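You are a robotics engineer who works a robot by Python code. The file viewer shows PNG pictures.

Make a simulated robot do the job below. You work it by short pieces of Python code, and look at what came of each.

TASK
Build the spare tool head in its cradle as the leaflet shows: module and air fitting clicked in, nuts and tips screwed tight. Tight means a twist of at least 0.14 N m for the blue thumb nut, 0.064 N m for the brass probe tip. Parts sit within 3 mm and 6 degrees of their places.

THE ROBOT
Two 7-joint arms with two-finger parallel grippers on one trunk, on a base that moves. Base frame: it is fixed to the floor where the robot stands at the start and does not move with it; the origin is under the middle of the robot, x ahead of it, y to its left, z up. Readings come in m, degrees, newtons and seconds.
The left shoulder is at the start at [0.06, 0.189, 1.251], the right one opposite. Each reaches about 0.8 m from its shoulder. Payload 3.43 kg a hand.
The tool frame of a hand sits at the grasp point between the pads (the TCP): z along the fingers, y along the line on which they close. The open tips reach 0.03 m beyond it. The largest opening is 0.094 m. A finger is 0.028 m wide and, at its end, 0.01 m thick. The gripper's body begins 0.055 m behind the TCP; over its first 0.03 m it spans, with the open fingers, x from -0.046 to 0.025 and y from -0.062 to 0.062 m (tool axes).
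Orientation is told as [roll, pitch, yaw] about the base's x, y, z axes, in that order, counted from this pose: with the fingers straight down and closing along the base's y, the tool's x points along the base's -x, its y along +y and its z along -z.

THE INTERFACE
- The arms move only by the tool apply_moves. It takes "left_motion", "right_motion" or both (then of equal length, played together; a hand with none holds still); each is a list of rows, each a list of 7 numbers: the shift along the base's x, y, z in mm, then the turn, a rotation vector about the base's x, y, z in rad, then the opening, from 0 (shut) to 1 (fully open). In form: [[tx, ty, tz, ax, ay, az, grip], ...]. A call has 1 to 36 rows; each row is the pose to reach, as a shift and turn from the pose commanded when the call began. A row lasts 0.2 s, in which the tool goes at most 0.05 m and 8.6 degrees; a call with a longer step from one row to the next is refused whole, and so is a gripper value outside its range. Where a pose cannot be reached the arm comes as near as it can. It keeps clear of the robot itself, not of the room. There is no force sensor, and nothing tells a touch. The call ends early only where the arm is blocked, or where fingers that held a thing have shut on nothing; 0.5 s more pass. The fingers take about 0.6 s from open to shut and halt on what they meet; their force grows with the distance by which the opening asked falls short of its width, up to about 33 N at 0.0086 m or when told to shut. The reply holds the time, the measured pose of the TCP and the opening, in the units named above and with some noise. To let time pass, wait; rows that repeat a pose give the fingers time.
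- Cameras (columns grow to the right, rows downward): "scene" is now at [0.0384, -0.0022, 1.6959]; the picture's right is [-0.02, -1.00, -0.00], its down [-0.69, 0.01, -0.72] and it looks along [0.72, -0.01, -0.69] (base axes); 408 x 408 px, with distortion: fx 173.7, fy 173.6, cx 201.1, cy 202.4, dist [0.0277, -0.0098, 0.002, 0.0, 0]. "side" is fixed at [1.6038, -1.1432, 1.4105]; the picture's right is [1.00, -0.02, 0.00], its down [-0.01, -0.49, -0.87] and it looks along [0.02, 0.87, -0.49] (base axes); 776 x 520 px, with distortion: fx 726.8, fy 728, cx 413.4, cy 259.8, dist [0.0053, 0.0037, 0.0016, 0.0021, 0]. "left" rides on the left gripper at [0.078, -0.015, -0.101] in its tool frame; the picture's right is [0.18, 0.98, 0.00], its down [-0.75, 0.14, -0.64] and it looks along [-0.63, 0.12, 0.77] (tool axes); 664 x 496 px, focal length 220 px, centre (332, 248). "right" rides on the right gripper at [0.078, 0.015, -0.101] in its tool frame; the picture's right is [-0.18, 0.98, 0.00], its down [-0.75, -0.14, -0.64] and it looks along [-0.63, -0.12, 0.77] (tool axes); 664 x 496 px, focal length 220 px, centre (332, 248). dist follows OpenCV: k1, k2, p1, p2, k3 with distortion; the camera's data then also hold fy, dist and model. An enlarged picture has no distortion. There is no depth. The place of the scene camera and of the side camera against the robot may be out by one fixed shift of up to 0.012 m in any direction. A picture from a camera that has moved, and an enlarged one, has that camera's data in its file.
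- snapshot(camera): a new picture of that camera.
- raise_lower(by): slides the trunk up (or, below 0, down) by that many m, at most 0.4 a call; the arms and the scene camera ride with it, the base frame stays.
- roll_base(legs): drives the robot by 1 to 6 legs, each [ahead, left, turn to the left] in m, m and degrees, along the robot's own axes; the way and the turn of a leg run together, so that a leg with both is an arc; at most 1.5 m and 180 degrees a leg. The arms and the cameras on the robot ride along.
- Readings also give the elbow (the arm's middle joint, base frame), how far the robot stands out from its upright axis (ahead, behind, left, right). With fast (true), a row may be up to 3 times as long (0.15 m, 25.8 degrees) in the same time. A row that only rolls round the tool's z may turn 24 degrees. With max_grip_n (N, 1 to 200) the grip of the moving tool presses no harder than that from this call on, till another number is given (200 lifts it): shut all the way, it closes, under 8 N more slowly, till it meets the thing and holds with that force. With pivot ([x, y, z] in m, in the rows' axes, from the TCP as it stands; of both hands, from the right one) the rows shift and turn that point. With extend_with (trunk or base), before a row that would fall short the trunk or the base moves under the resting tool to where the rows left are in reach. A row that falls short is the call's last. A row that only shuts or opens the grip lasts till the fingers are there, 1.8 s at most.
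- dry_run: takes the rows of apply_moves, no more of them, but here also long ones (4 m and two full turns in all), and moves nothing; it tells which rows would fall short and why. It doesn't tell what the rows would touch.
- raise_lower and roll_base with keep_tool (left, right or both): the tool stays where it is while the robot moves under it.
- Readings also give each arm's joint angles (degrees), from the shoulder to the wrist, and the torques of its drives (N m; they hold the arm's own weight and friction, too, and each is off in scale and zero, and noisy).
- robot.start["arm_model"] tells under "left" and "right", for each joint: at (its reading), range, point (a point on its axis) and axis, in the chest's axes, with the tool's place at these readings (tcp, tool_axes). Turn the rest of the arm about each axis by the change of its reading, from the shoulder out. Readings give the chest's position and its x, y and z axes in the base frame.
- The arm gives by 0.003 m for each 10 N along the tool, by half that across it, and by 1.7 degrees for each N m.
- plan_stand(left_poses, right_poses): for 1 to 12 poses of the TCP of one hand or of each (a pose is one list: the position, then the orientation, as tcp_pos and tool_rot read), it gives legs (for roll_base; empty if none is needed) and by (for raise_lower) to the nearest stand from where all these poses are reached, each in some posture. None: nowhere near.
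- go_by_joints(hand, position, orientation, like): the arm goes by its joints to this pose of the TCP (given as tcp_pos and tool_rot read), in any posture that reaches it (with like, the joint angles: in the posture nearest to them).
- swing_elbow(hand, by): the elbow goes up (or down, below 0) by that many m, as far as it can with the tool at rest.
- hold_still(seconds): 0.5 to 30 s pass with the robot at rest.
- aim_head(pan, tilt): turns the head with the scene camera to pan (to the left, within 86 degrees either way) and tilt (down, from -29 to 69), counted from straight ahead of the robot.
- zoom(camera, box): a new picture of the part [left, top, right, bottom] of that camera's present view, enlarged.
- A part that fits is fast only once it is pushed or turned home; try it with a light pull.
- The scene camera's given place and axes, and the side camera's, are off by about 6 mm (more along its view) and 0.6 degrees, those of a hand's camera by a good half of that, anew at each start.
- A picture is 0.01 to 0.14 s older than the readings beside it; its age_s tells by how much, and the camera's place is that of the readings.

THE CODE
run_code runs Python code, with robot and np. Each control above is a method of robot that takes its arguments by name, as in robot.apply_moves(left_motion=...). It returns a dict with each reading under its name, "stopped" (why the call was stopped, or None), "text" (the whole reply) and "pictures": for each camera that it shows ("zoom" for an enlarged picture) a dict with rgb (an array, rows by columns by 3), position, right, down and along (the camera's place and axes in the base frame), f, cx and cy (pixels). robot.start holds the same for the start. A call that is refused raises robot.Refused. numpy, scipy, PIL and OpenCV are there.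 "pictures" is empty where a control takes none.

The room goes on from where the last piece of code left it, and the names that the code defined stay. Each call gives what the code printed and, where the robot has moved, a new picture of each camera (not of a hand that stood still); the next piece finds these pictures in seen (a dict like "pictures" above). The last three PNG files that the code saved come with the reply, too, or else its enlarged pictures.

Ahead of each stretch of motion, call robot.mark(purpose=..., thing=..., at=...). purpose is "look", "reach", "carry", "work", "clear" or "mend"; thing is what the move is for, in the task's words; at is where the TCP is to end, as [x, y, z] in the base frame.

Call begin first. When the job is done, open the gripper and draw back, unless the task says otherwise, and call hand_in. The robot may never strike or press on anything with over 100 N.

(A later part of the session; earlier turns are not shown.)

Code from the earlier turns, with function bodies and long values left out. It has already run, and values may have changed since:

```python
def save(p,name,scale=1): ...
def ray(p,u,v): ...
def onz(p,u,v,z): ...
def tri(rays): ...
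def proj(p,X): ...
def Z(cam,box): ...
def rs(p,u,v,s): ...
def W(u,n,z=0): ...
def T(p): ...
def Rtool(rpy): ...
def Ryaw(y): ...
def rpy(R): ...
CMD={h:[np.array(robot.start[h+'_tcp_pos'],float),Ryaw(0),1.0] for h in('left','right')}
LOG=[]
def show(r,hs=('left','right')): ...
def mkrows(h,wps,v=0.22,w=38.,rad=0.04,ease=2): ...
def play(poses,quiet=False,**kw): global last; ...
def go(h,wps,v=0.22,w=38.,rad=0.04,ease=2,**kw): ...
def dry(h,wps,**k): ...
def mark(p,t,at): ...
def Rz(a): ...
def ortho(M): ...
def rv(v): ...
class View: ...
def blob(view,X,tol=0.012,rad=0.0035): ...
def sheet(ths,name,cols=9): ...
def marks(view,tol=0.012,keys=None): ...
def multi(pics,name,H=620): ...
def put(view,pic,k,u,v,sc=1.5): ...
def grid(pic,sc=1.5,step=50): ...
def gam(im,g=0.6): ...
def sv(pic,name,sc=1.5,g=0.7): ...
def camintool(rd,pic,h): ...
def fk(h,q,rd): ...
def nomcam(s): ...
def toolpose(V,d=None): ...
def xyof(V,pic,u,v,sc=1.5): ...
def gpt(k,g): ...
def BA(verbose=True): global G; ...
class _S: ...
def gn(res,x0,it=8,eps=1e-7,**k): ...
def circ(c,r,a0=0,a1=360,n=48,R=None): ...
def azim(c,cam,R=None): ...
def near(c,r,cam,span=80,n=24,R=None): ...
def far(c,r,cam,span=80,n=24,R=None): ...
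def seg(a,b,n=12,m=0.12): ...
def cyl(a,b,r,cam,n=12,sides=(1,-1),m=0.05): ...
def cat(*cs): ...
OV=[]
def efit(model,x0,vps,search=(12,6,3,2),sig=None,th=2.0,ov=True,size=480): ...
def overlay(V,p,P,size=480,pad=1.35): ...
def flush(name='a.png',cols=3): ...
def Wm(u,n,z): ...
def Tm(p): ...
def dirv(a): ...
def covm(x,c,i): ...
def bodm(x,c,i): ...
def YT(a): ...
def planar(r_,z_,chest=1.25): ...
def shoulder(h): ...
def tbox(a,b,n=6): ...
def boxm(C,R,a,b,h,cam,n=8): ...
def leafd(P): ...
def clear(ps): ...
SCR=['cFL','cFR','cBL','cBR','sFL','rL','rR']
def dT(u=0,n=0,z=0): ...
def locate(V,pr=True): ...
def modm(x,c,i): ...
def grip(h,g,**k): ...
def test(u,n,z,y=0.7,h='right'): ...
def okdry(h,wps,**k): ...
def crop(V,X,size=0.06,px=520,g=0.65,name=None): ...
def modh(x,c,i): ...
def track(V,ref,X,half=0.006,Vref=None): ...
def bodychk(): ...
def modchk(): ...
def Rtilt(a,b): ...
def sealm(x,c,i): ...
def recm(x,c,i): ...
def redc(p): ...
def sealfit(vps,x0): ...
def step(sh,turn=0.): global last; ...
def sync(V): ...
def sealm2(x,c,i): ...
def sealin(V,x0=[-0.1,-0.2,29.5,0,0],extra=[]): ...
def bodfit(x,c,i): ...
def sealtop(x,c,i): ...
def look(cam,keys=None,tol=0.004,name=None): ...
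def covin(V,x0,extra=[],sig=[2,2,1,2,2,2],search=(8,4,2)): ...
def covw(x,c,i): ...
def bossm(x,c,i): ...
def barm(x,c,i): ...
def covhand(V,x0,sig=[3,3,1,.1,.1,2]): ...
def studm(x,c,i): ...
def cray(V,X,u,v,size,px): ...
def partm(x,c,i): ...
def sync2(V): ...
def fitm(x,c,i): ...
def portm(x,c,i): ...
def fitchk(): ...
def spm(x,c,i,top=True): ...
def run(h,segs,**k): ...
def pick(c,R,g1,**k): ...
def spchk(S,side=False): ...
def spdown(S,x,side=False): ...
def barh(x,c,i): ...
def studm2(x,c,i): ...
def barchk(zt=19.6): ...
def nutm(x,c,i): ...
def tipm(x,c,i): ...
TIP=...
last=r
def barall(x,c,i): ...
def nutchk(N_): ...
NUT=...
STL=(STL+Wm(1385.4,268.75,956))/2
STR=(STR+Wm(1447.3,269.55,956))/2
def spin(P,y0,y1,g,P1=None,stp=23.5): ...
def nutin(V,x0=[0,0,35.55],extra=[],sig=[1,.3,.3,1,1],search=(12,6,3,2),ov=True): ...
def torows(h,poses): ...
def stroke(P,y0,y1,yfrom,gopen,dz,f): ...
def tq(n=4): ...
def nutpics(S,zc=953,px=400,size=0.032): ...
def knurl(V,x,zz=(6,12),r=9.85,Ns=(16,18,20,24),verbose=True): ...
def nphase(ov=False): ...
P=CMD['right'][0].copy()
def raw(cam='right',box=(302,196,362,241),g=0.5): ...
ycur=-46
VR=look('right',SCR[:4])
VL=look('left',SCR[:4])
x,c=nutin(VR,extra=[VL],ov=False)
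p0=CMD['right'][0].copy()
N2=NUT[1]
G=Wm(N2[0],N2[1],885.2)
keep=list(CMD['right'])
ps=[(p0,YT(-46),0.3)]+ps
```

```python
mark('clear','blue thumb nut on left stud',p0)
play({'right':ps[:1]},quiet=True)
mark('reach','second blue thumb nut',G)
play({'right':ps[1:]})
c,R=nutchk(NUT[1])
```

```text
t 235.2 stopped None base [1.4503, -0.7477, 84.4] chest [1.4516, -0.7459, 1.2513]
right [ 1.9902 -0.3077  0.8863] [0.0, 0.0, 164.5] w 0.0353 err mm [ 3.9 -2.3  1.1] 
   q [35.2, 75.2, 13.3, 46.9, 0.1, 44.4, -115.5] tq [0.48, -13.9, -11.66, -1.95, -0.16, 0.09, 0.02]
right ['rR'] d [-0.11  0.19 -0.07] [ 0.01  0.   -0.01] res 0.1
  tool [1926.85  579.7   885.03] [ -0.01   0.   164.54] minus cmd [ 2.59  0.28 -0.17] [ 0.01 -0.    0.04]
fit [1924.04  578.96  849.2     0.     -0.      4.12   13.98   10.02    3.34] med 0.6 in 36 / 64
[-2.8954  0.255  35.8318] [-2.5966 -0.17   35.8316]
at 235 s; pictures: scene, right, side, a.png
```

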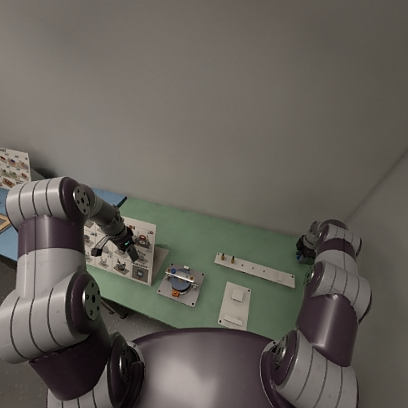

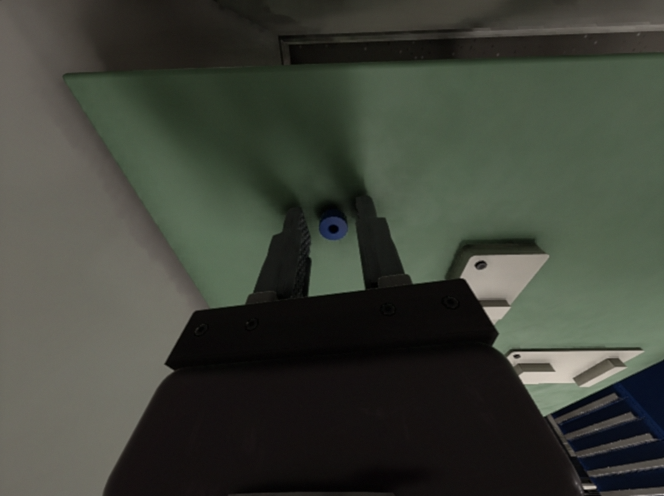

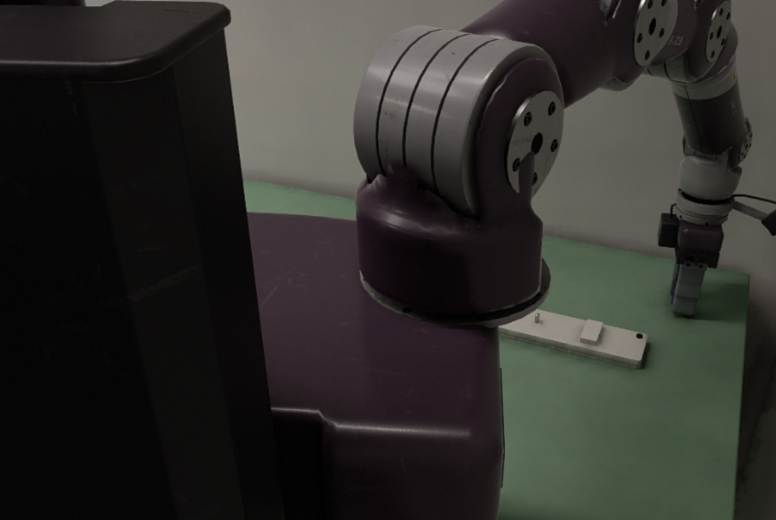

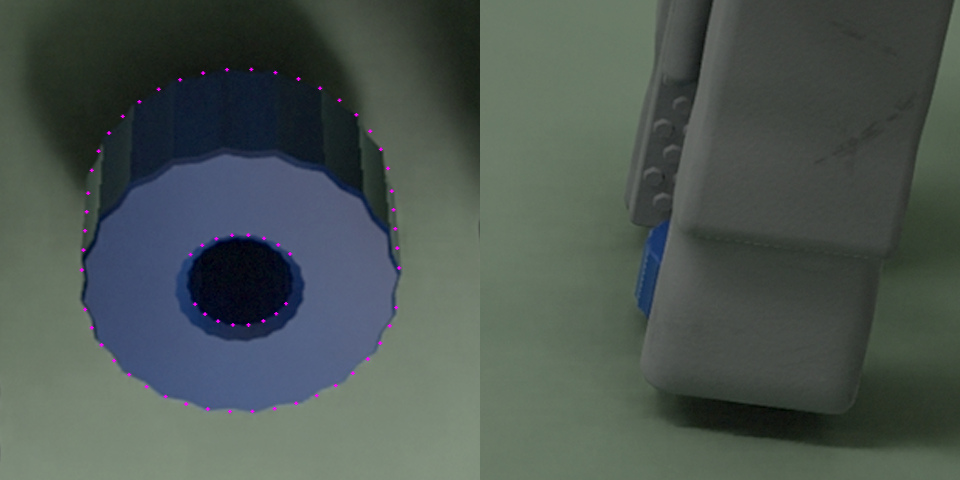

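```python
mark('reach','second blue thumb nut',CMD['right'][0]+R@np.array([c[0],c[1],0])/1e3)
pick(c*np.array([1.15,1,1]),R,0.27,max_grip_n=15)
VR=look('right',['rR','sBR','rL','sFL']);x,c=nutin(VR)
VL=look('left',SCR[:4]);crop(VL,Wm(1417,269,945),0.13,480);crop(VL,STR,0.04,480)
xn1=efit(nutm,[1385.25,269.4,944.6,0,0,4.05,14,9.97,3.32],[(VL,VL.zoom(Wm(1385.25,269.4,953),0.04))],sig=[1,1,.1,.5,.5,.01,.01,.01,.01])
flush('a.png',2)
H=Wm(1447.3,270.0,996)
for y0 in (220,210,200):
    ps=mkrows('right',[(CMD['right'][0]+dT(0,0,70),YT(102),0),(H+dT(0,0,25),YT(y0-2),0),(H,YT(y0),0)],v=0.22,rad=0.035)
    q=ps[::-1][::2][::-1]+spin(H,y0,y0-320,0)
    print(y0,len(ps),min(clear(q)),robot.dry_run(right_motion=torows('right',q))['text'])
```

```text
t 236.5 stopped None base [1.4503, -0.7477, 84.4] chest [1.4515, -0.7459, 1.2513]
right [ 1.9871 -0.3057  0.8848] [0.4, -0.2, 164.5] w 0.0189 err mm [ 3.1 -0.7 -0.4] 
   q [34.8, 75.5, 13.2, 46.7, 0.0, 44.8, -115.0] tq [0.1, -13.66, -11.98, -2.28, -0.08, 0.13, 0.04]
right ['rR'] d [-0.42 -0.29  0.68] [-0.04  0.04 -0.  ] res 0.4
  tool [1924.01  579.9   884.47] [  0.33  -0.06 164.41] minus cmd [ 2.    1.08 -0.73] [-0.34 -0.   -0.09]
fit [1923.94  580.01  848.85    0.53   -0.28    4.05   14.      9.97    3.32] med 0.58 in 41 / 64
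nut in tool [-0.0064 -0.3323 35.6162]
left ['cFL', 'cFR', 'cBR'] d [-0.05  0.53  0.14] [ 0.06 -0.01  0.04] res 0.3
  tool [1198.85  249.66 1056.36] [ 0.18  0.1  47.18] minus cmd [ 1.08  0.51 -0.17] [-0.04 -0.01  0.  ]
fit [1385.36  269.42  944.58   -0.17    0.12    4.05   14.      9.97    3.32] med 0.45 in 56 / 64
220 20 65 every row is in reach
210 18 66 every row is in reach
200 17 64 right hand would fall short: row 23 (row 23: joint 7 at its end (1 is at the shoulder); short by 0.0 m and 7.0 degrees; no clear posture reaches the last pose from here; it does with the base 0.1 m ahead and 0.0 to the left; it does with the tool turned by [-9.0, 12.0, 0.0] degrees about the base axes; with extend_with the robot looks for a place from which the rows are in reach)
at 237 s; pictures: scene, right, side, a.png
```

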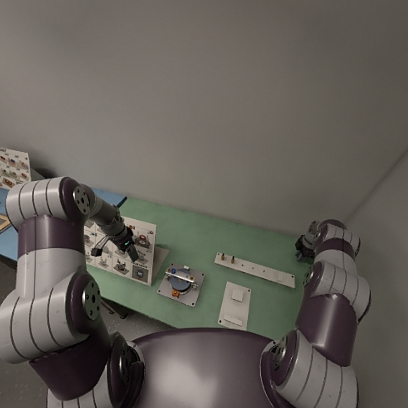

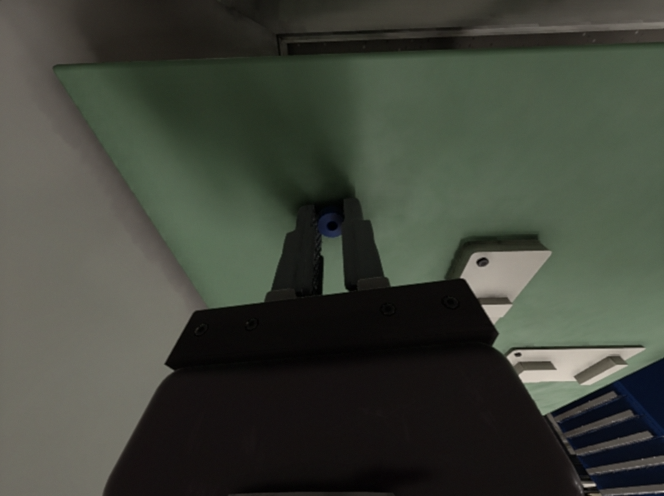

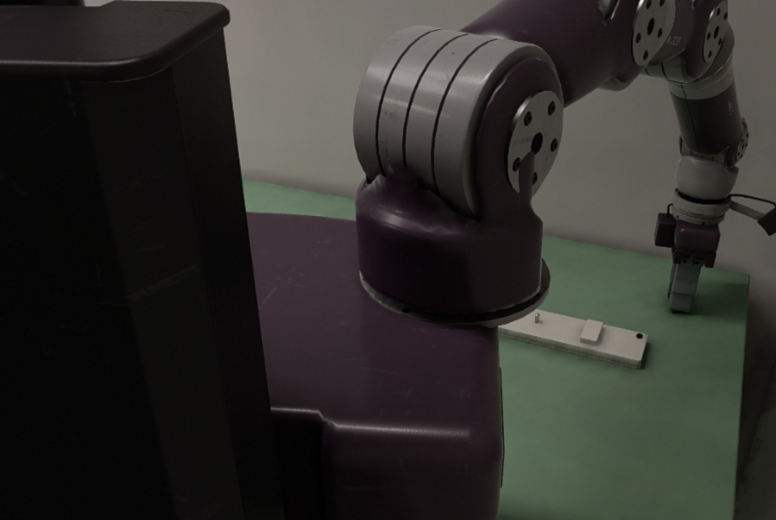

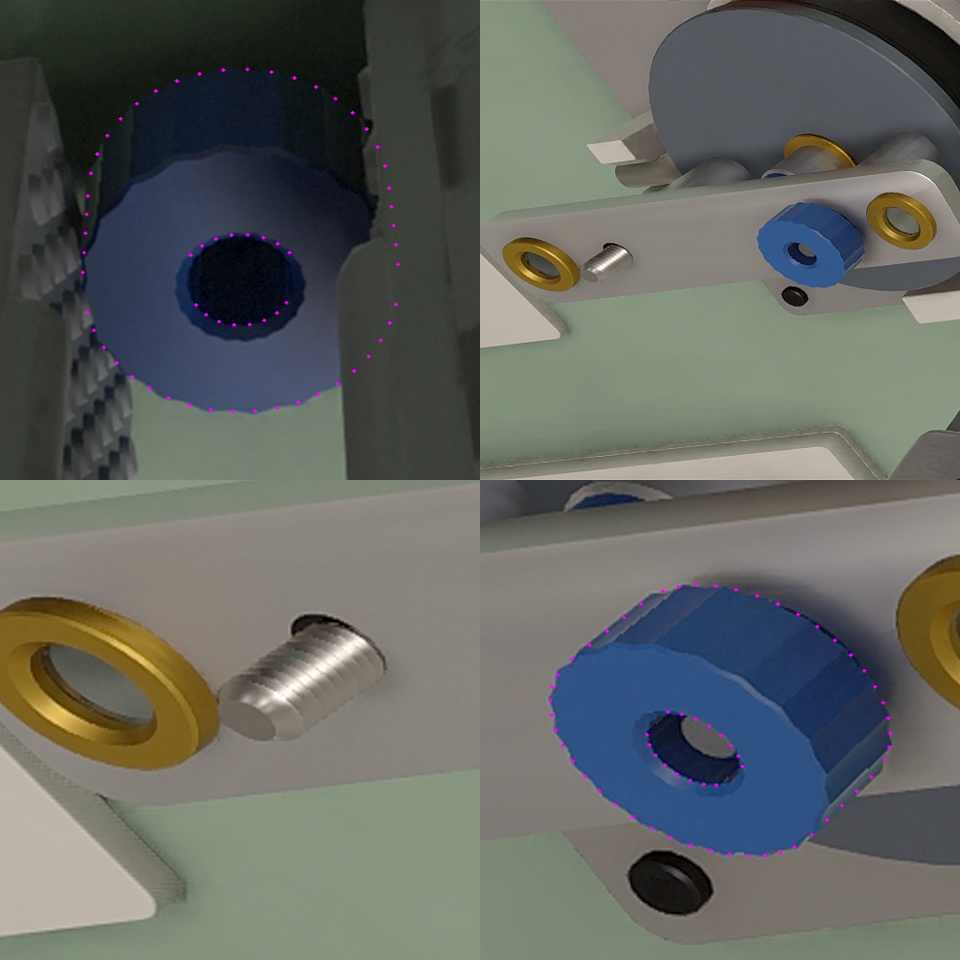

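```python
H=Wm(1446.3,270.2,995.5)
mark('carry','second blue thumb nut onto right stud',H)
r=run('right',[([(CMD['right'][0]+dT(0,0,70),YT(102),0),(H+dT(0,0,25),YT(213),0),(H,YT(215),0)],dict(v=0.22,rad=0.035,ease=2))],max_grip_n=15)
VL=look('left',SCR[:4]);VR=look('right',SCR[:4])
x,c=nutin(VR)
crop(VL,STR,0.05,480);crop(VR,STR,0.05,480);flush('a.png',3);print(last['text'])
```

```text
t 241.3 stopped None base [1.4503, -0.7477, 84.4] chest [1.4481, -0.7471, 1.2517]
right [ 1.4218 -0.379   0.9968] [0.0, 0.0, -80.5] w 0.019 err mm [ 0.1 -0.2  1.3] 
   q [-39.7, 31.5, 31.7, 89.9, 0.0, 26.9, -155.6] tq [0.57, -10.67, -10.22, -1.16, -0.14, -0.05, 0.04]
left ['cFL', 'cFR', 'cBR'] d [-0.71 -0.4  -0.02] [-0.02  0.04  0.  ] res 0.8
  tool [1197.59  249.39 1055.53] [ 0.12  0.06 47.17] minus cmd [-0.18  0.24 -1.  ] [-0.03 -0.08 -0.01]
right ['cFL', 'cBL', 'cBR'] d [ 0.23  0.15 -0.91] [ 0.06 -0.05  0.01] res 1.7
  tool [1446.22  270.13  994.53] [  0.07   0.11 -80.42] minus cmd [-0.08 -0.07 -0.97] [0.13 0.01 0.08]
fit [1445.8   270.39  959.11    1.69    1.3     4.05   14.      9.97    3.32] med 0.69 in 35 / 64
nut in tool [ 0.389  -0.2397 35.4243]
time_s: 241.3
left_tcp_pos: [1.1873, -0.2916, 1.0573]
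left_tool_rot: [0.1, 0.1, 47.1]
left_grip_width: 0.0826
left_joint angles: [17.5, 23.8, 26.4, 96.9, -0.1, 32.8, -54.5]
left_joint torques: [0.19, -13.5, -9.28, -1.77, -0.02, 0.06, -0.04]
left_elbow: [1.2237, -0.4641, 1.4735]
right_tcp_pos: [1.4218, -0.379, 0.9968]
right_tool_rot: [0.0, 0.0, -80.5]
right_grip_width: 0.019
right_joint angles: [-39.7, 31.5, 31.7, 89.9, 0.0, 26.9, -155.6]
right_joint torques: [0.57, -10.67, -10.22, -1.16, -0.14, -0.05, 0.04]
right_elbow: [1.5081, -0.5079, 1.4289]
right joints allow a turn about the tool's z of: [320.0, -10.0]
trunk travel left (down, up): [-0.819, 0.171]
robot x, y, heading: [1.4503, -0.7477, 84.4]
stands out: [0.48, 0.258, 0.361, 0.28]
chest position: [1.4481, -0.7471, 1.2517]
chest axes: [[0.0989, 0.9951, -0.0017], [-0.9951, 0.0989, -0.0011], [-0.001, 0.0018, 1.0]]
head pan, tilt: [-1.1, 43.5]
at 241 s; pictures: scene, right, side, a.png
```

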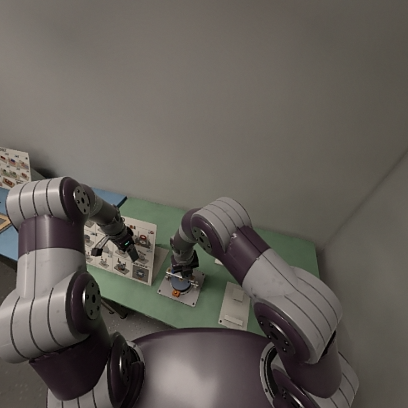

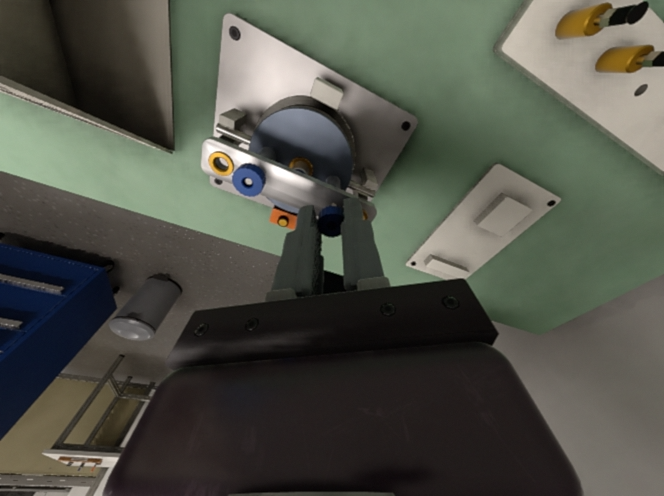

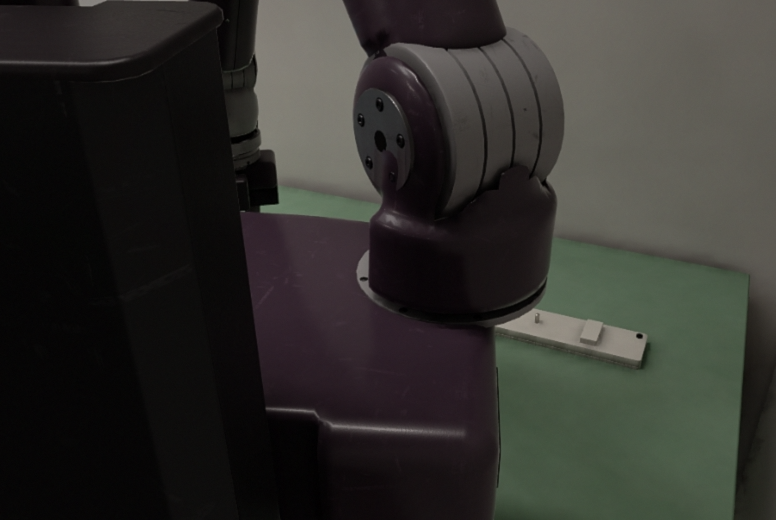

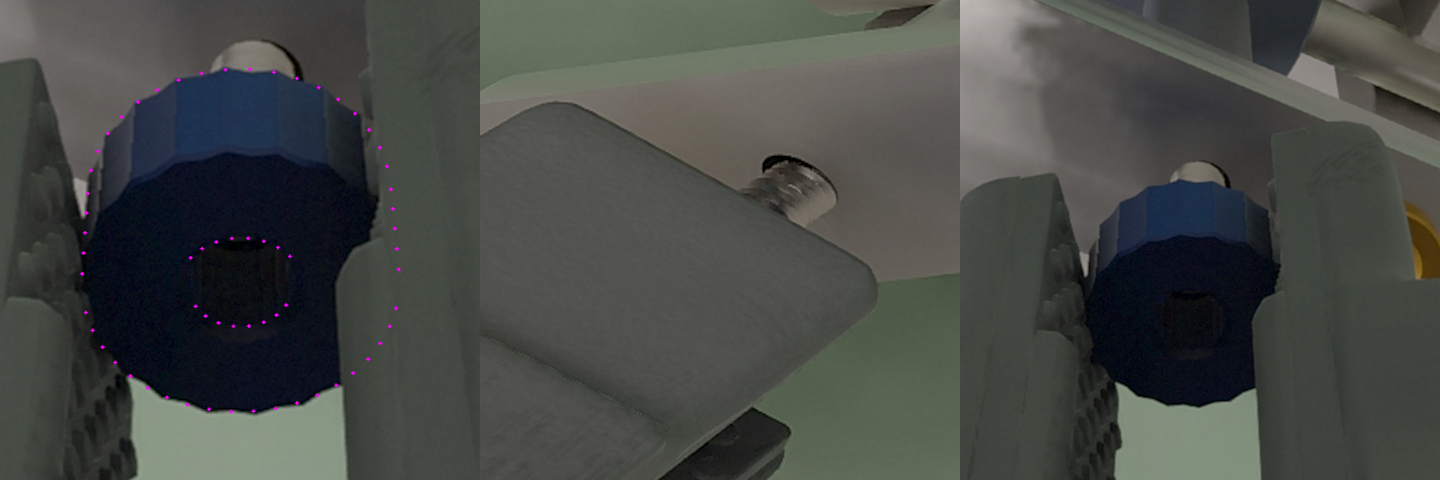

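```python
p0=CMD['right'][0].copy()
P1=p0+dT(1.1,-0.15,-1.2);P2=p0+dT(1.0,-0.1,-12.2)
mark('carry','second blue thumb nut onto right stud',P2)
r=play({'right':[(P1+(P2-P1)*s,YT(215),0) for s in (0,0.25,0.55,0.82,1)]})
VR=look('right',SCR[:4])
x,c=nutin(VR)
crop(VR,STR,0.05,480);flush('a.png',3)
```

```text
t 242.6 stopped None base [1.4503, -0.7477, 84.4] chest [1.4472, -0.7484, 1.2504]
right [ 1.4219 -0.3795  0.9847] [0.0, -0.1, -80.5] w 0.019 err mm [-0.7 -0.2  1.4] 
   q [-39.6, 33.0, 32.3, 89.2, 0.1, 25.6, -155.8] tq [1.4, -9.74, -10.41, -1.7, -0.29, -0.29, 0.03]
right ['cBL', 'cBR'] d [ 0.11 -0.47 -0.61] [-0.03 -0.    0.08] res 0.9
  tool [1447.64  269.12  983.43] [  0.1    0.03 -80.4 ] minus cmd [ 0.34 -0.98  0.13] [ 0.08 -0.06  0.1 ]
fit [1447.46  269.25  947.76    1.31    0.03    4.05   14.      9.97    3.32] med 0.67 in 35 / 64
nut in tool [ 0.1907 -0.1393 35.667 ]
at 243 s; pictures: scene, right, side, a.png
```

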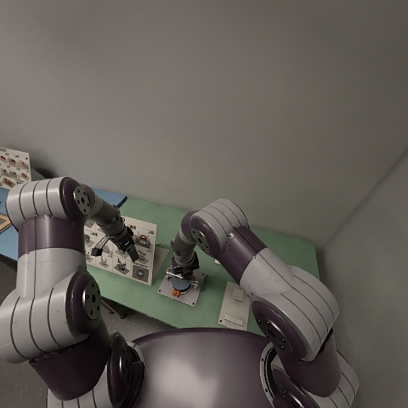

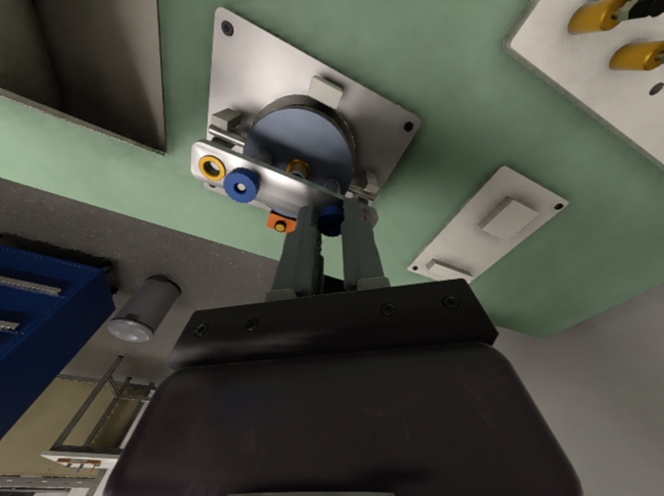

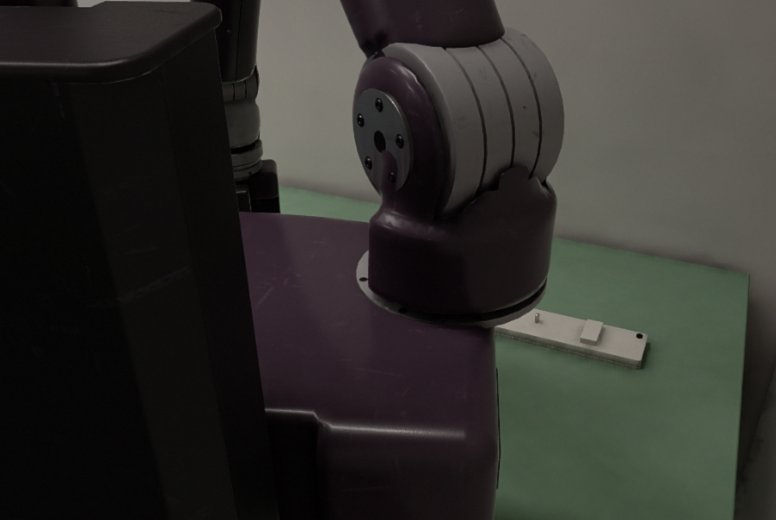

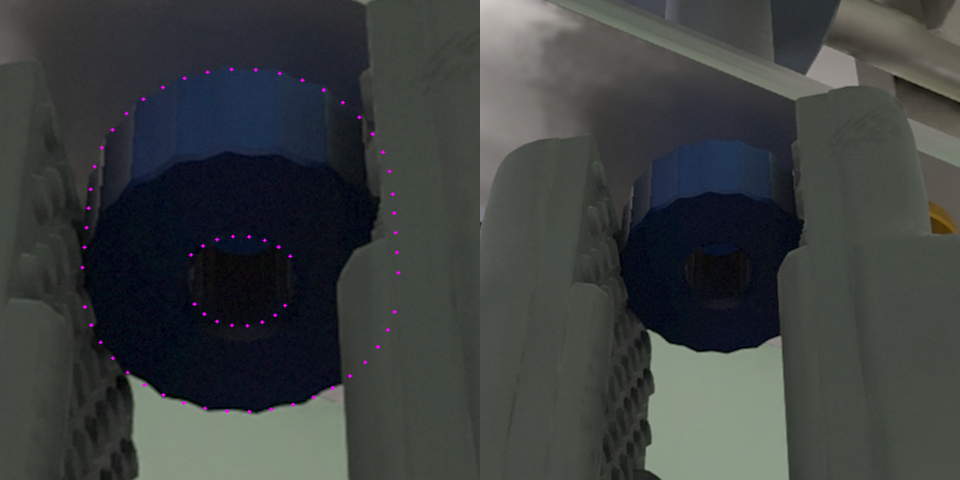

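```python
p0=CMD['right'][0].copy()
mark('work','screw blue thumb nut on right stud',p0+dT(0,0,-1.4))
ps=spin(p0+dT(0,0,-0.6),215,-85,0.0,p0+dT(0,0,-1.4))
r=run('right',[ps],max_grip_n=15)
VR=look('right',SCR[:4]);VL=look('left',SCR[:4])
x,c=nutin(VR,extra=[VL]);flush()
```

```text
t 245.9 stopped None base [1.4503, -0.7477, 84.4] chest [1.4469, -0.7484, 1.2503]
right [ 1.4224 -0.3801  0.9824] [-0.3, 0.0, -20.6] w 0.0189 err mm [-0.2 -0.8  0.5] 
   q [-39.3, 33.0, 32.7, 88.8, 0.7, 25.7, 143.6] tq [3.22, -10.18, -10.48, -1.53, -0.58, -0.26, 0.04]
right ['cFL', 'cFR', 'cBR'] d [ 0.52  0.78 -0.4 ] [ 0.07 -0.03  0.04] res 0.4
  tool [1448.05  270.45  982.58] [ -0.22   0.12 -20.5 ] minus cmd [0.75 0.35 0.68] [-0.23  0.11  0.  ]
left ['cFL', 'cFR', 'cBR'] d [0.2  0.32 0.11] [ 0.03 -0.02  0.03] res 0.2
  tool [1197.02  248.36 1056.  ] [ 0.11 -0.05 47.18] minus cmd [-0.74 -0.79 -0.52] [ 0.08 -0.12  0.01]
fit [1447.92  270.28  947.6     0.25   -0.19    4.05   14.      9.97    3.32] med 0.41 in 85 / 128
nut in tool [ 0.0642 -0.0241 34.9831]
at 246 s; pictures: scene, right, side, a.png
```

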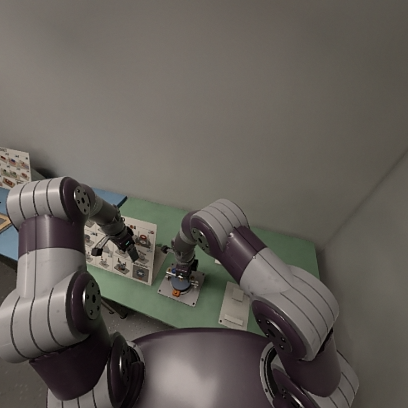

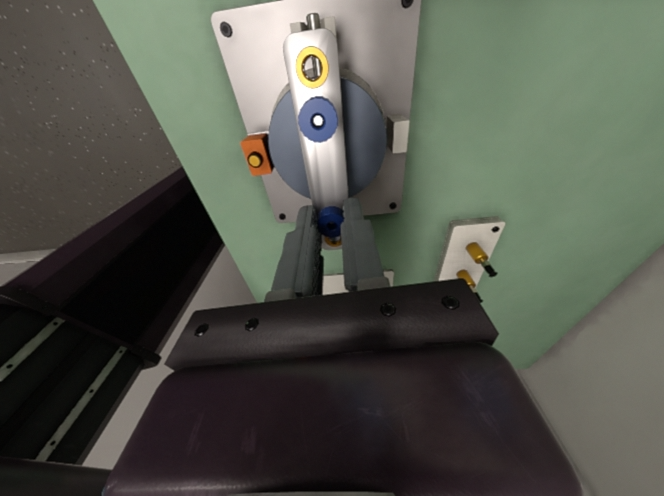

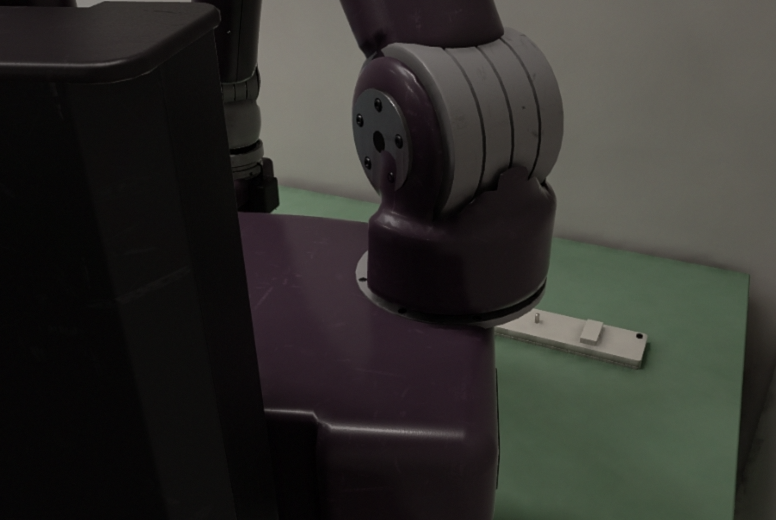

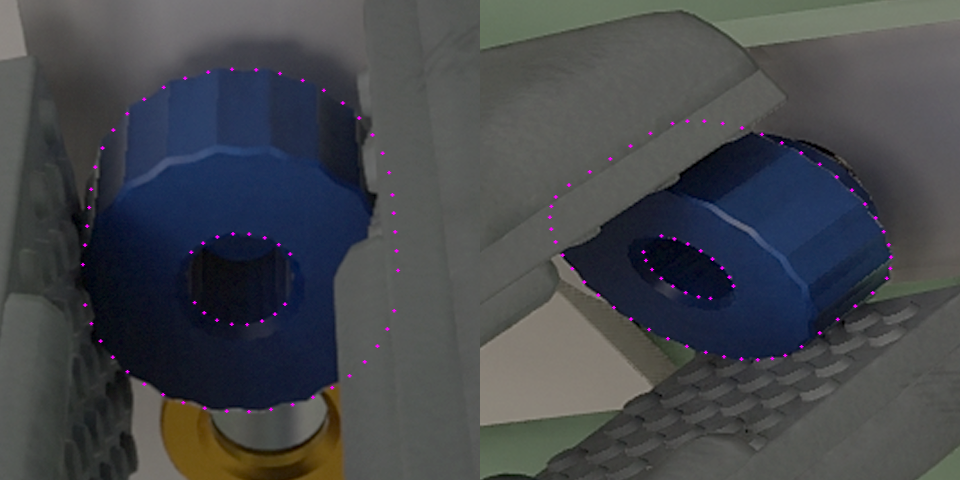

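```python
OV.clear()
mark('work','screw blue thumb nut on right stud',CMD['right'][0]+dT(0,0,-1.6))
zp=947.6
for i in range(3):
    p0=CMD['right'][0].copy()
    r=stroke(p0+dT(0,0,0.9 if i==0 else np.clip(35.3-c[2],-0.5,0.5)*0.7),215,-85,-85,0.29,0.83,15)
    if r['stopped']:break
    VR=look('right',SCR[:4]);VL=look('left',SCR[:4])
    x,c=nutin(VR,extra=[VL])
    if not 0.3<zp-x[2]<1.4 or np.hypot(*c[:2])>1.8:break
    zp=x[2]
flush('a.png',2)
```

```text
t 252.9 stopped None base [1.4503, -0.7477, 84.4] chest [1.4468, -0.7481, 1.2504]
right [ 1.4225 -0.379   0.9822] [-0.4, 0.0, -20.6] w 0.0189 err mm [-0.1  0.3  0.2] 
   q [-39.4, 32.8, 33.5, 87.9, 0.7, 25.9, 143.7] tq [3.06, -10.18, -9.39, -0.87, -0.53, -0.07, -0.02]
right ['cFL', 'cFR', 'cBR'] d [-0.63  0.26 -0.38] [0.02 0.06 0.  ] res 0.3
  tool [1447.36  270.18  981.4 ] [ -0.24   0.06 -20.58] minus cmd [ 0.06  0.08 -0.57] [-0.25  0.04 -0.08]
left ['cFL', 'cFR', 'cBR'] d [0.16 0.34 0.13] [ 0.04 -0.02  0.03] res 0.2
  tool [1196.95  248.47 1055.93] [ 0.11 -0.05 47.19] minus cmd [-0.82 -0.68 -0.6 ] [ 0.08 -0.12  0.01]
fit [1447.93  270.01  946.83   -0.23   -0.15    4.05   14.      9.97    3.32] med 0.44 in 79 / 128
nut in tool [-0.5839 -0.0697 34.5628]
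t 260.2 stopped None base [1.4503, -0.7477, 84.4] chest [1.4472, -0.7481, 1.2503]
right [ 1.4224 -0.3799  0.981 ] [-0.2, -0.2, -20.7] w 0.0189 err mm [-0.2 -0.6 -0.5] 
   q [-39.5, 32.6, 34.1, 87.5, 0.1, 26.0, 144.4] tq [2.15, -10.64, -11.07, -1.73, -0.35, -0.19, 0.02]
right ['cFL', 'cFR', 'cBR'] d [-0.34  1.23  0.52] [ 0.09 -0.    0.  ] res 0.5
  tool [1448.03  270.05  980.17] [ -0.12  -0.16 -20.68] minus cmd [ 0.73 -0.05 -1.32] [-0.11 -0.17 -0.18]
left ['cFL', 'cFR', 'cBR'] d [0.22 0.36 0.14] [ 0.04 -0.03  0.02] res 0.2
  tool [1197.1   248.53 1055.93] [ 0.11 -0.05 47.18] minus cmd [-0.67 -0.62 -0.59] [ 0.07 -0.12  0.  ]
fit [1447.66  269.98  946.09    0.32   -0.31    4.05   14.      9.97    3.32] med 0.53 in 80 / 128
nut in tool [ 0.4656  0.0327 34.078 ]
t 267.3 stopped None base [1.4503, -0.7477, 84.4] chest [1.4478, -0.746, 1.2499]
right [ 1.4225 -0.3798  0.9795] [-0.2, -0.2, -20.7] w 0.0189 err mm [-0.1 -0.5 -1.5] 
   q [-39.5, 32.6, 34.3, 87.5, 0.1, 25.8, 144.5] tq [2.17, -10.22, -10.01, -0.94, -0.58, 0.47, 0.03]
right ['cFL', 'cFR', 'cBR'] d [-0.68  0.69 -0.52] [0.06 0.07 0.01] res 0.5
  tool [1447.51  270.32  979.66] [ -0.14  -0.18 -20.73] minus cmd [ 0.21  0.22 -1.35] [-0.12 -0.19 -0.23]
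left ['cFL', 'cFR', 'cBR'] d [ 0.14  0.41 -0.02] [ 0.05 -0.01 -0.05] res 0.8
  tool [1196.74  248.53 1056.18] [ 0.11  0.02 47.26] minus cmd [-1.03 -0.62 -0.34] [ 0.01 -0.1   0.08]
fit [1447.72  270.28  945.51   -0.2     0.33    4.05   14.      9.97    3.32] med 0.58 in 73 / 128
nut in tool [-0.0986  0.0348 34.1473]
at 267 s; pictures: scene, right, side, a.png
```

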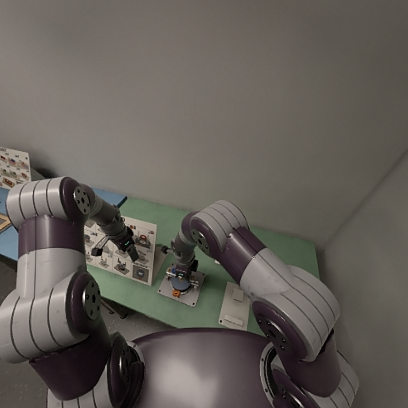

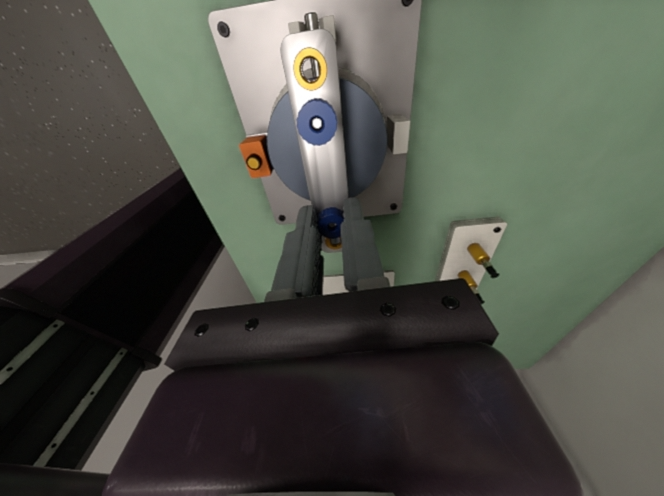

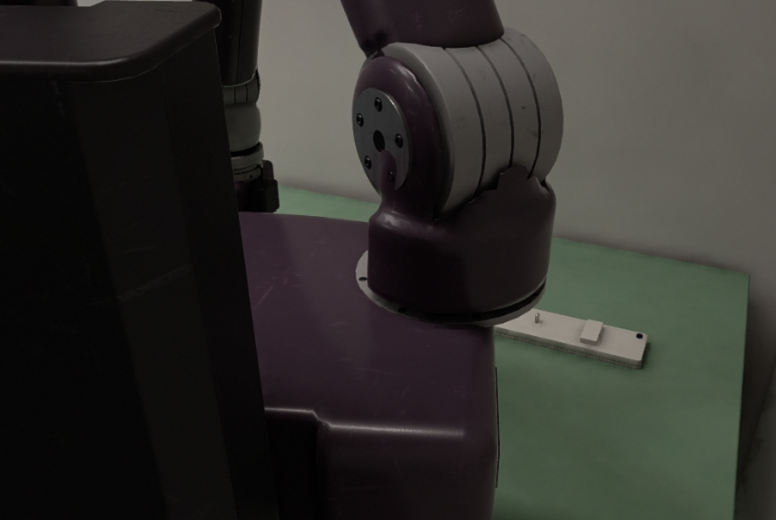

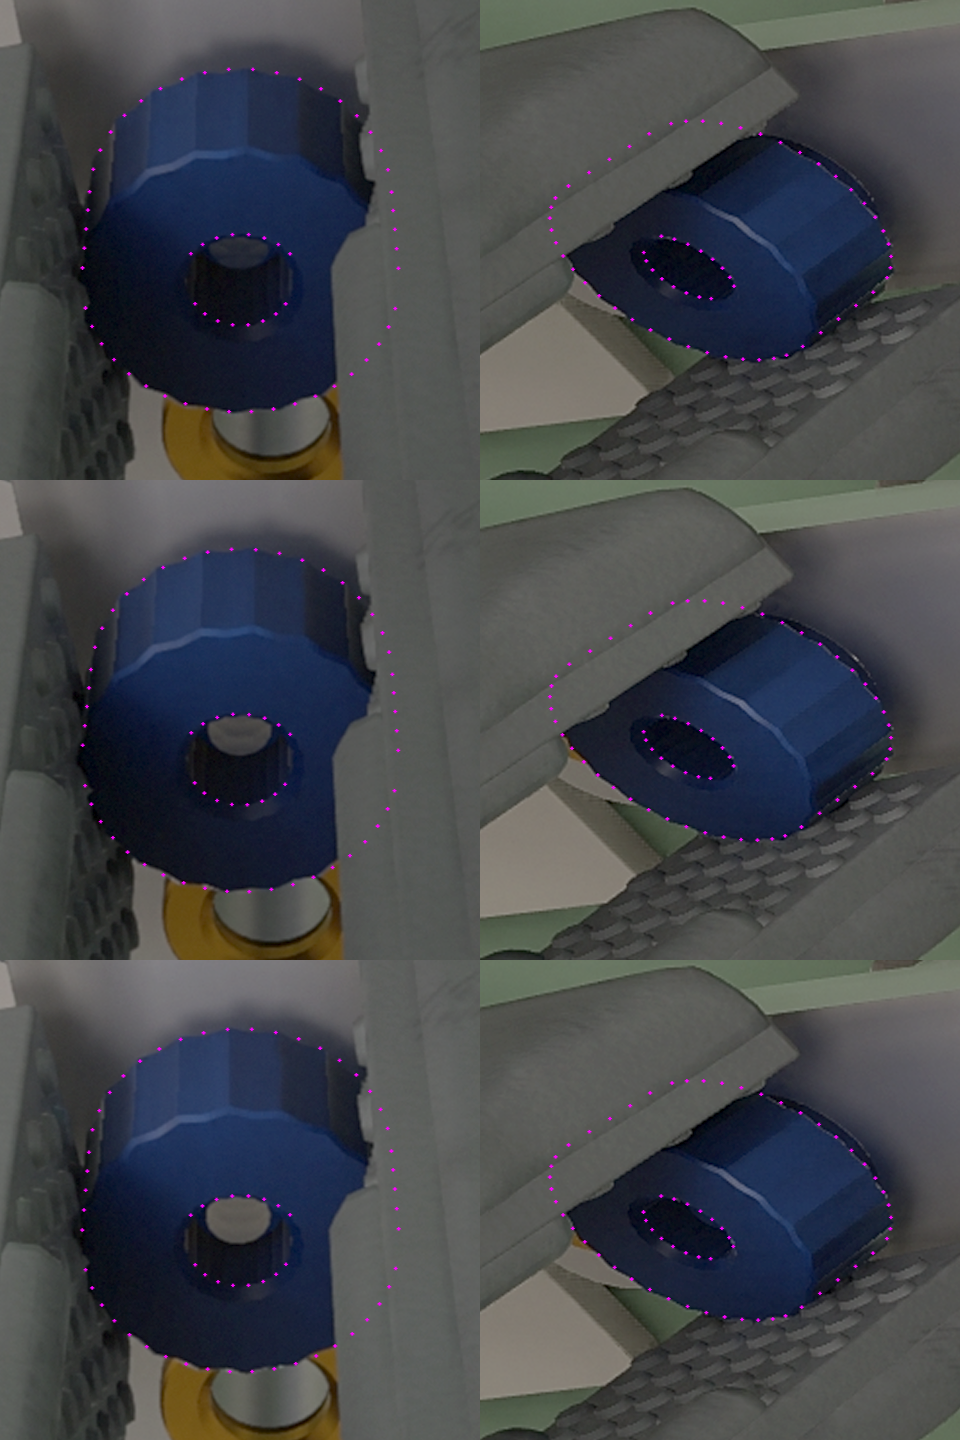

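```python
OV.clear();p0=CMD['right'][0].copy()
mark('work','tighten blue thumb nut on right stud',p0+dT(0,0,0.5))
r=stroke(p0+dT(0,0,1.3),218,-91,-85,0.29,0.8,200)
def chk(S):
    raw();VR=look('right',SCR[:4]);VL=look('left',SCR[:4]);crop(VL,Wm(*Tm(S)[:2],953),0.032,480)
    x,c=nutin(VR,extra=[VL],ov=False);a=knurl(VR,x,Ns=(18,));b=knurl(VL,x,Ns=(18,));return x,c
chk(STR)
if not r['stopped']:
    r=play({'right':spin(CMD['right'][0].copy(),-91,-101,0.0)});chk(STR)
flush('a.png',2)
```

```text
t 274.4 stopped None base [1.4504, -0.7477, 84.4] chest [1.4476, -0.747, 1.251]
right [ 1.4249 -0.3823  0.9812] [0.0, -0.3, -26.4] w 0.0186 err mm [ 2.3 -3.  -0.3] 
   q [-39.5, 32.2, 34.4, 87.7, -0.2, 25.8, 150.4] tq [0.71, -11.21, -12.31, -2.43, -0.12, -0.89, 0.15]
right ['cFL', 'cFR', 'cBR'] d [ 0.64  0.68 -0.43] [ 0.06 -0.05  0.01] res 0.5
  tool [1450.04  269.84  980.82] [  0.11  -0.21 -26.4 ] minus cmd [ 2.74 -0.26 -0.69] [ 0.11 -0.21  0.1 ]
left ['cFL', 'cFR', 'cBR'] d [-1.01  0.19 -0.13] [0.04 0.08 0.01] res 1.1
  tool [1198.18  248.83 1055.93] [ 0.16  0.06 47.19] minus cmd [ 0.42 -0.32 -0.59] [-0.01 -0.04  0.01]
fit [1449.9   269.99  944.77    1.24   -1.44    4.05   14.      9.97    3.32] med 0.88 in 24 / 128
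nut in tool [ 0.2707  0.0838 36.0524]
knurl right {18: (np.float64(0.36), 8.4)}
knurl left {18: (np.float64(0.16), 8.8)}
t 275.0 stopped None base [1.4503, -0.7477, 84.4] chest [1.4475, -0.7475, 1.2507]
right [ 1.4234 -0.3805  0.9818] [-0.2, 0.0, -36.5] w 0.0186 err mm [ 0.8 -1.2  0.3] 
   q [-39.4, 32.2, 34.5, 87.7, 0.3, 25.6, 159.8] tq [2.6, -11.02, -10.94, -1.51, -0.23, -0.12, 0.13]
right ['cFL', 'cBR'] d [0.07 0.26 0.49] [ 0.01 -0.    0.08] res 0.7
  tool [1449.14  269.72  980.58] [ -0.04   0.01 -36.34] minus cmd [ 1.84 -0.38 -0.93] [-0.04  0.02  0.16]
left ['cFL', 'cFR', 'cBR'] d [-0.51 -0.98  0.05] [-0.07  0.01 -0.03] res 1.2
  tool [1197.46  249.03 1055.82] [ 0.14  0.05 47.15] minus cmd [-0.31 -0.12 -0.7 ] [-0.01 -0.06 -0.03]
fit [1447.99  269.22  945.01   -1.27    1.16    4.05   14.      9.97    3.32] med 0.9 in 30 / 128
nut in tool [ 1.0234 -0.6863 35.5674]
knurl right {18: (np.float64(0.37), 2.9)}
knurl left {18: (np.float64(0.27), 6.9)}
at 275 s; pictures: scene, right, side, a.png
```

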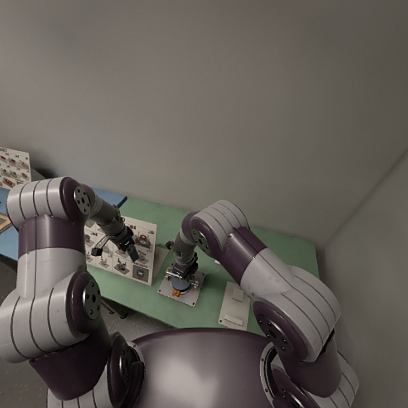

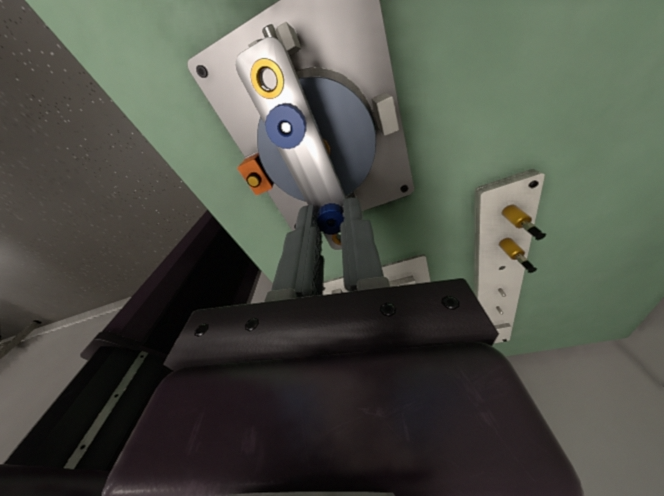

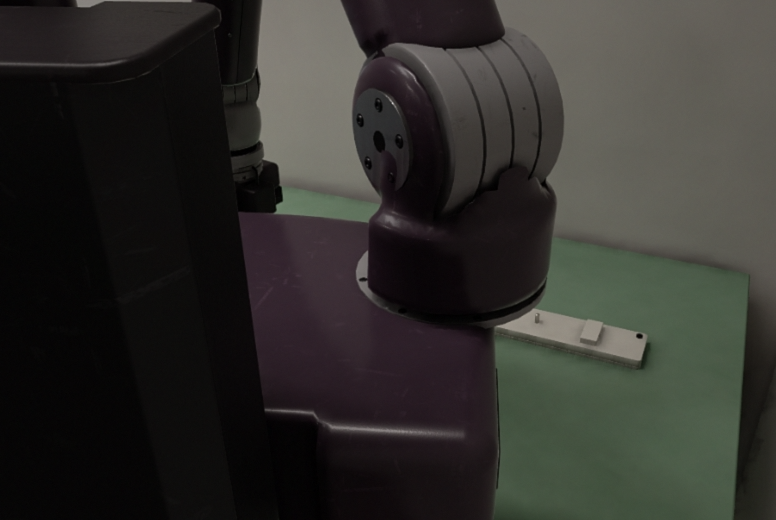

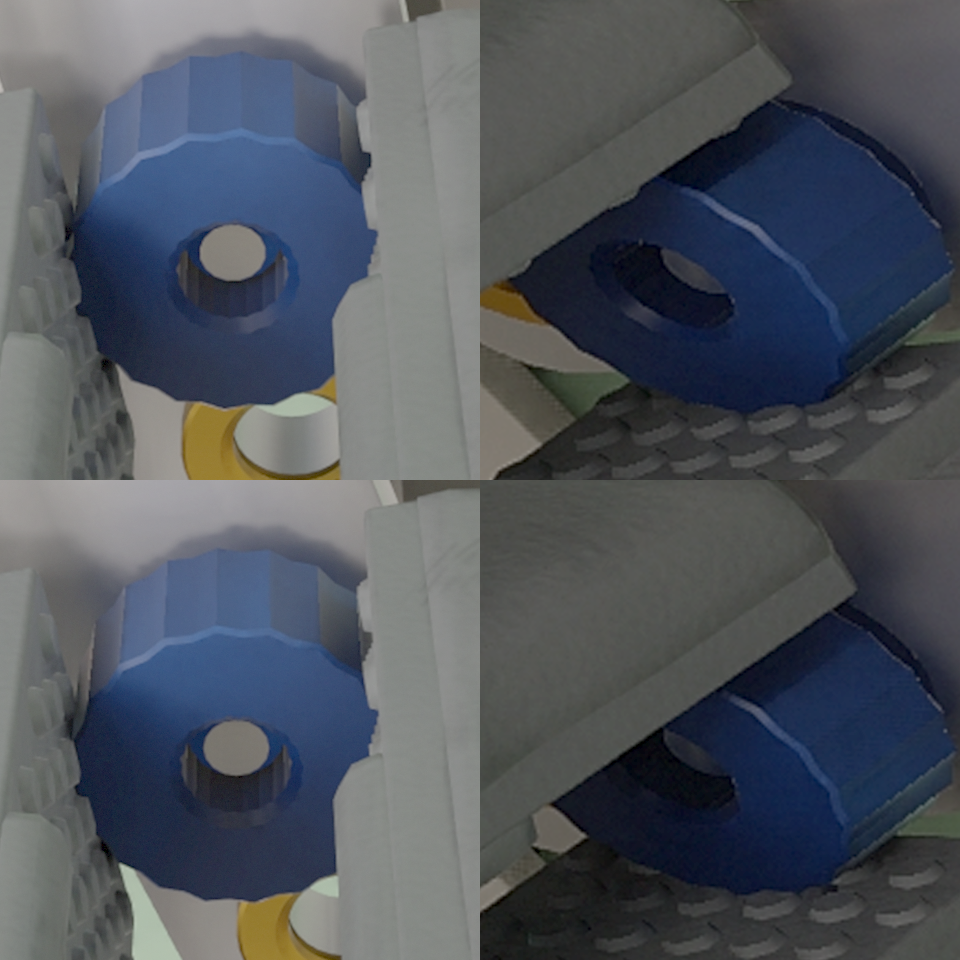

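```python
OV.clear()
VR=look('right',SCR[:4]+['rL']);VL=look('left',SCR[:4]+['rL'])
print(TIP)
TP=[]
for t in TIP:
    X=Wm(t[0],t[1],885)
    x0=[t[0],t[1],863,0,0,7.8,50,3,4] if len(t)<9 else t
    TP.append(efit(tipm,x0,[(VR,VR.zoom(X,0.07)),(VL,VL.zoom(X,0.07))],sig=[2,2,1,1,1,.3,1,1,1]))
    crop(VR,X,0.06,480)
flush('a.png',3)
```

```text
right ['cFL', 'cBR', 'rL'] d [0.05 0.24 0.52] [ 0.01 -0.01  0.08] res 0.5
  tool [1449.13  269.72  980.62] [ -0.03   0.01 -36.34] minus cmd [ 1.83 -0.38 -0.89] [-0.03  0.02  0.16]
left ['cFL', 'cFR', 'cBR'] d [-0.51 -0.98  0.05] [-0.07  0.01 -0.03] res 1.2
  tool [1197.46  249.03 1055.82] [ 0.14  0.05 47.15] minus cmd [-0.31 -0.12 -0.7 ] [-0.01 -0.06 -0.03]
[array([1564.5962,  438.6896,  863.9823,    0.0009,   -0.0007,    7.8387,
         50.3232,    4.6186,    4.0687]), array([1614.0978,  439.7976,  863.804 ,    0.0003,    0.0003,    7.813 ,
         50.4264,    4.4053,    4.0944])]
fit [1564.83  441.56  861.47   -0.25    0.74    7.85   50.      4.68    4.14] med 0.26 in 97 / 108
fit [1614.82  441.81  861.77    0.14   -0.14    7.86   50.25    4.7     4.1 ] med 0.47 in 97 / 108
at 275 s; pictures: a.png
```

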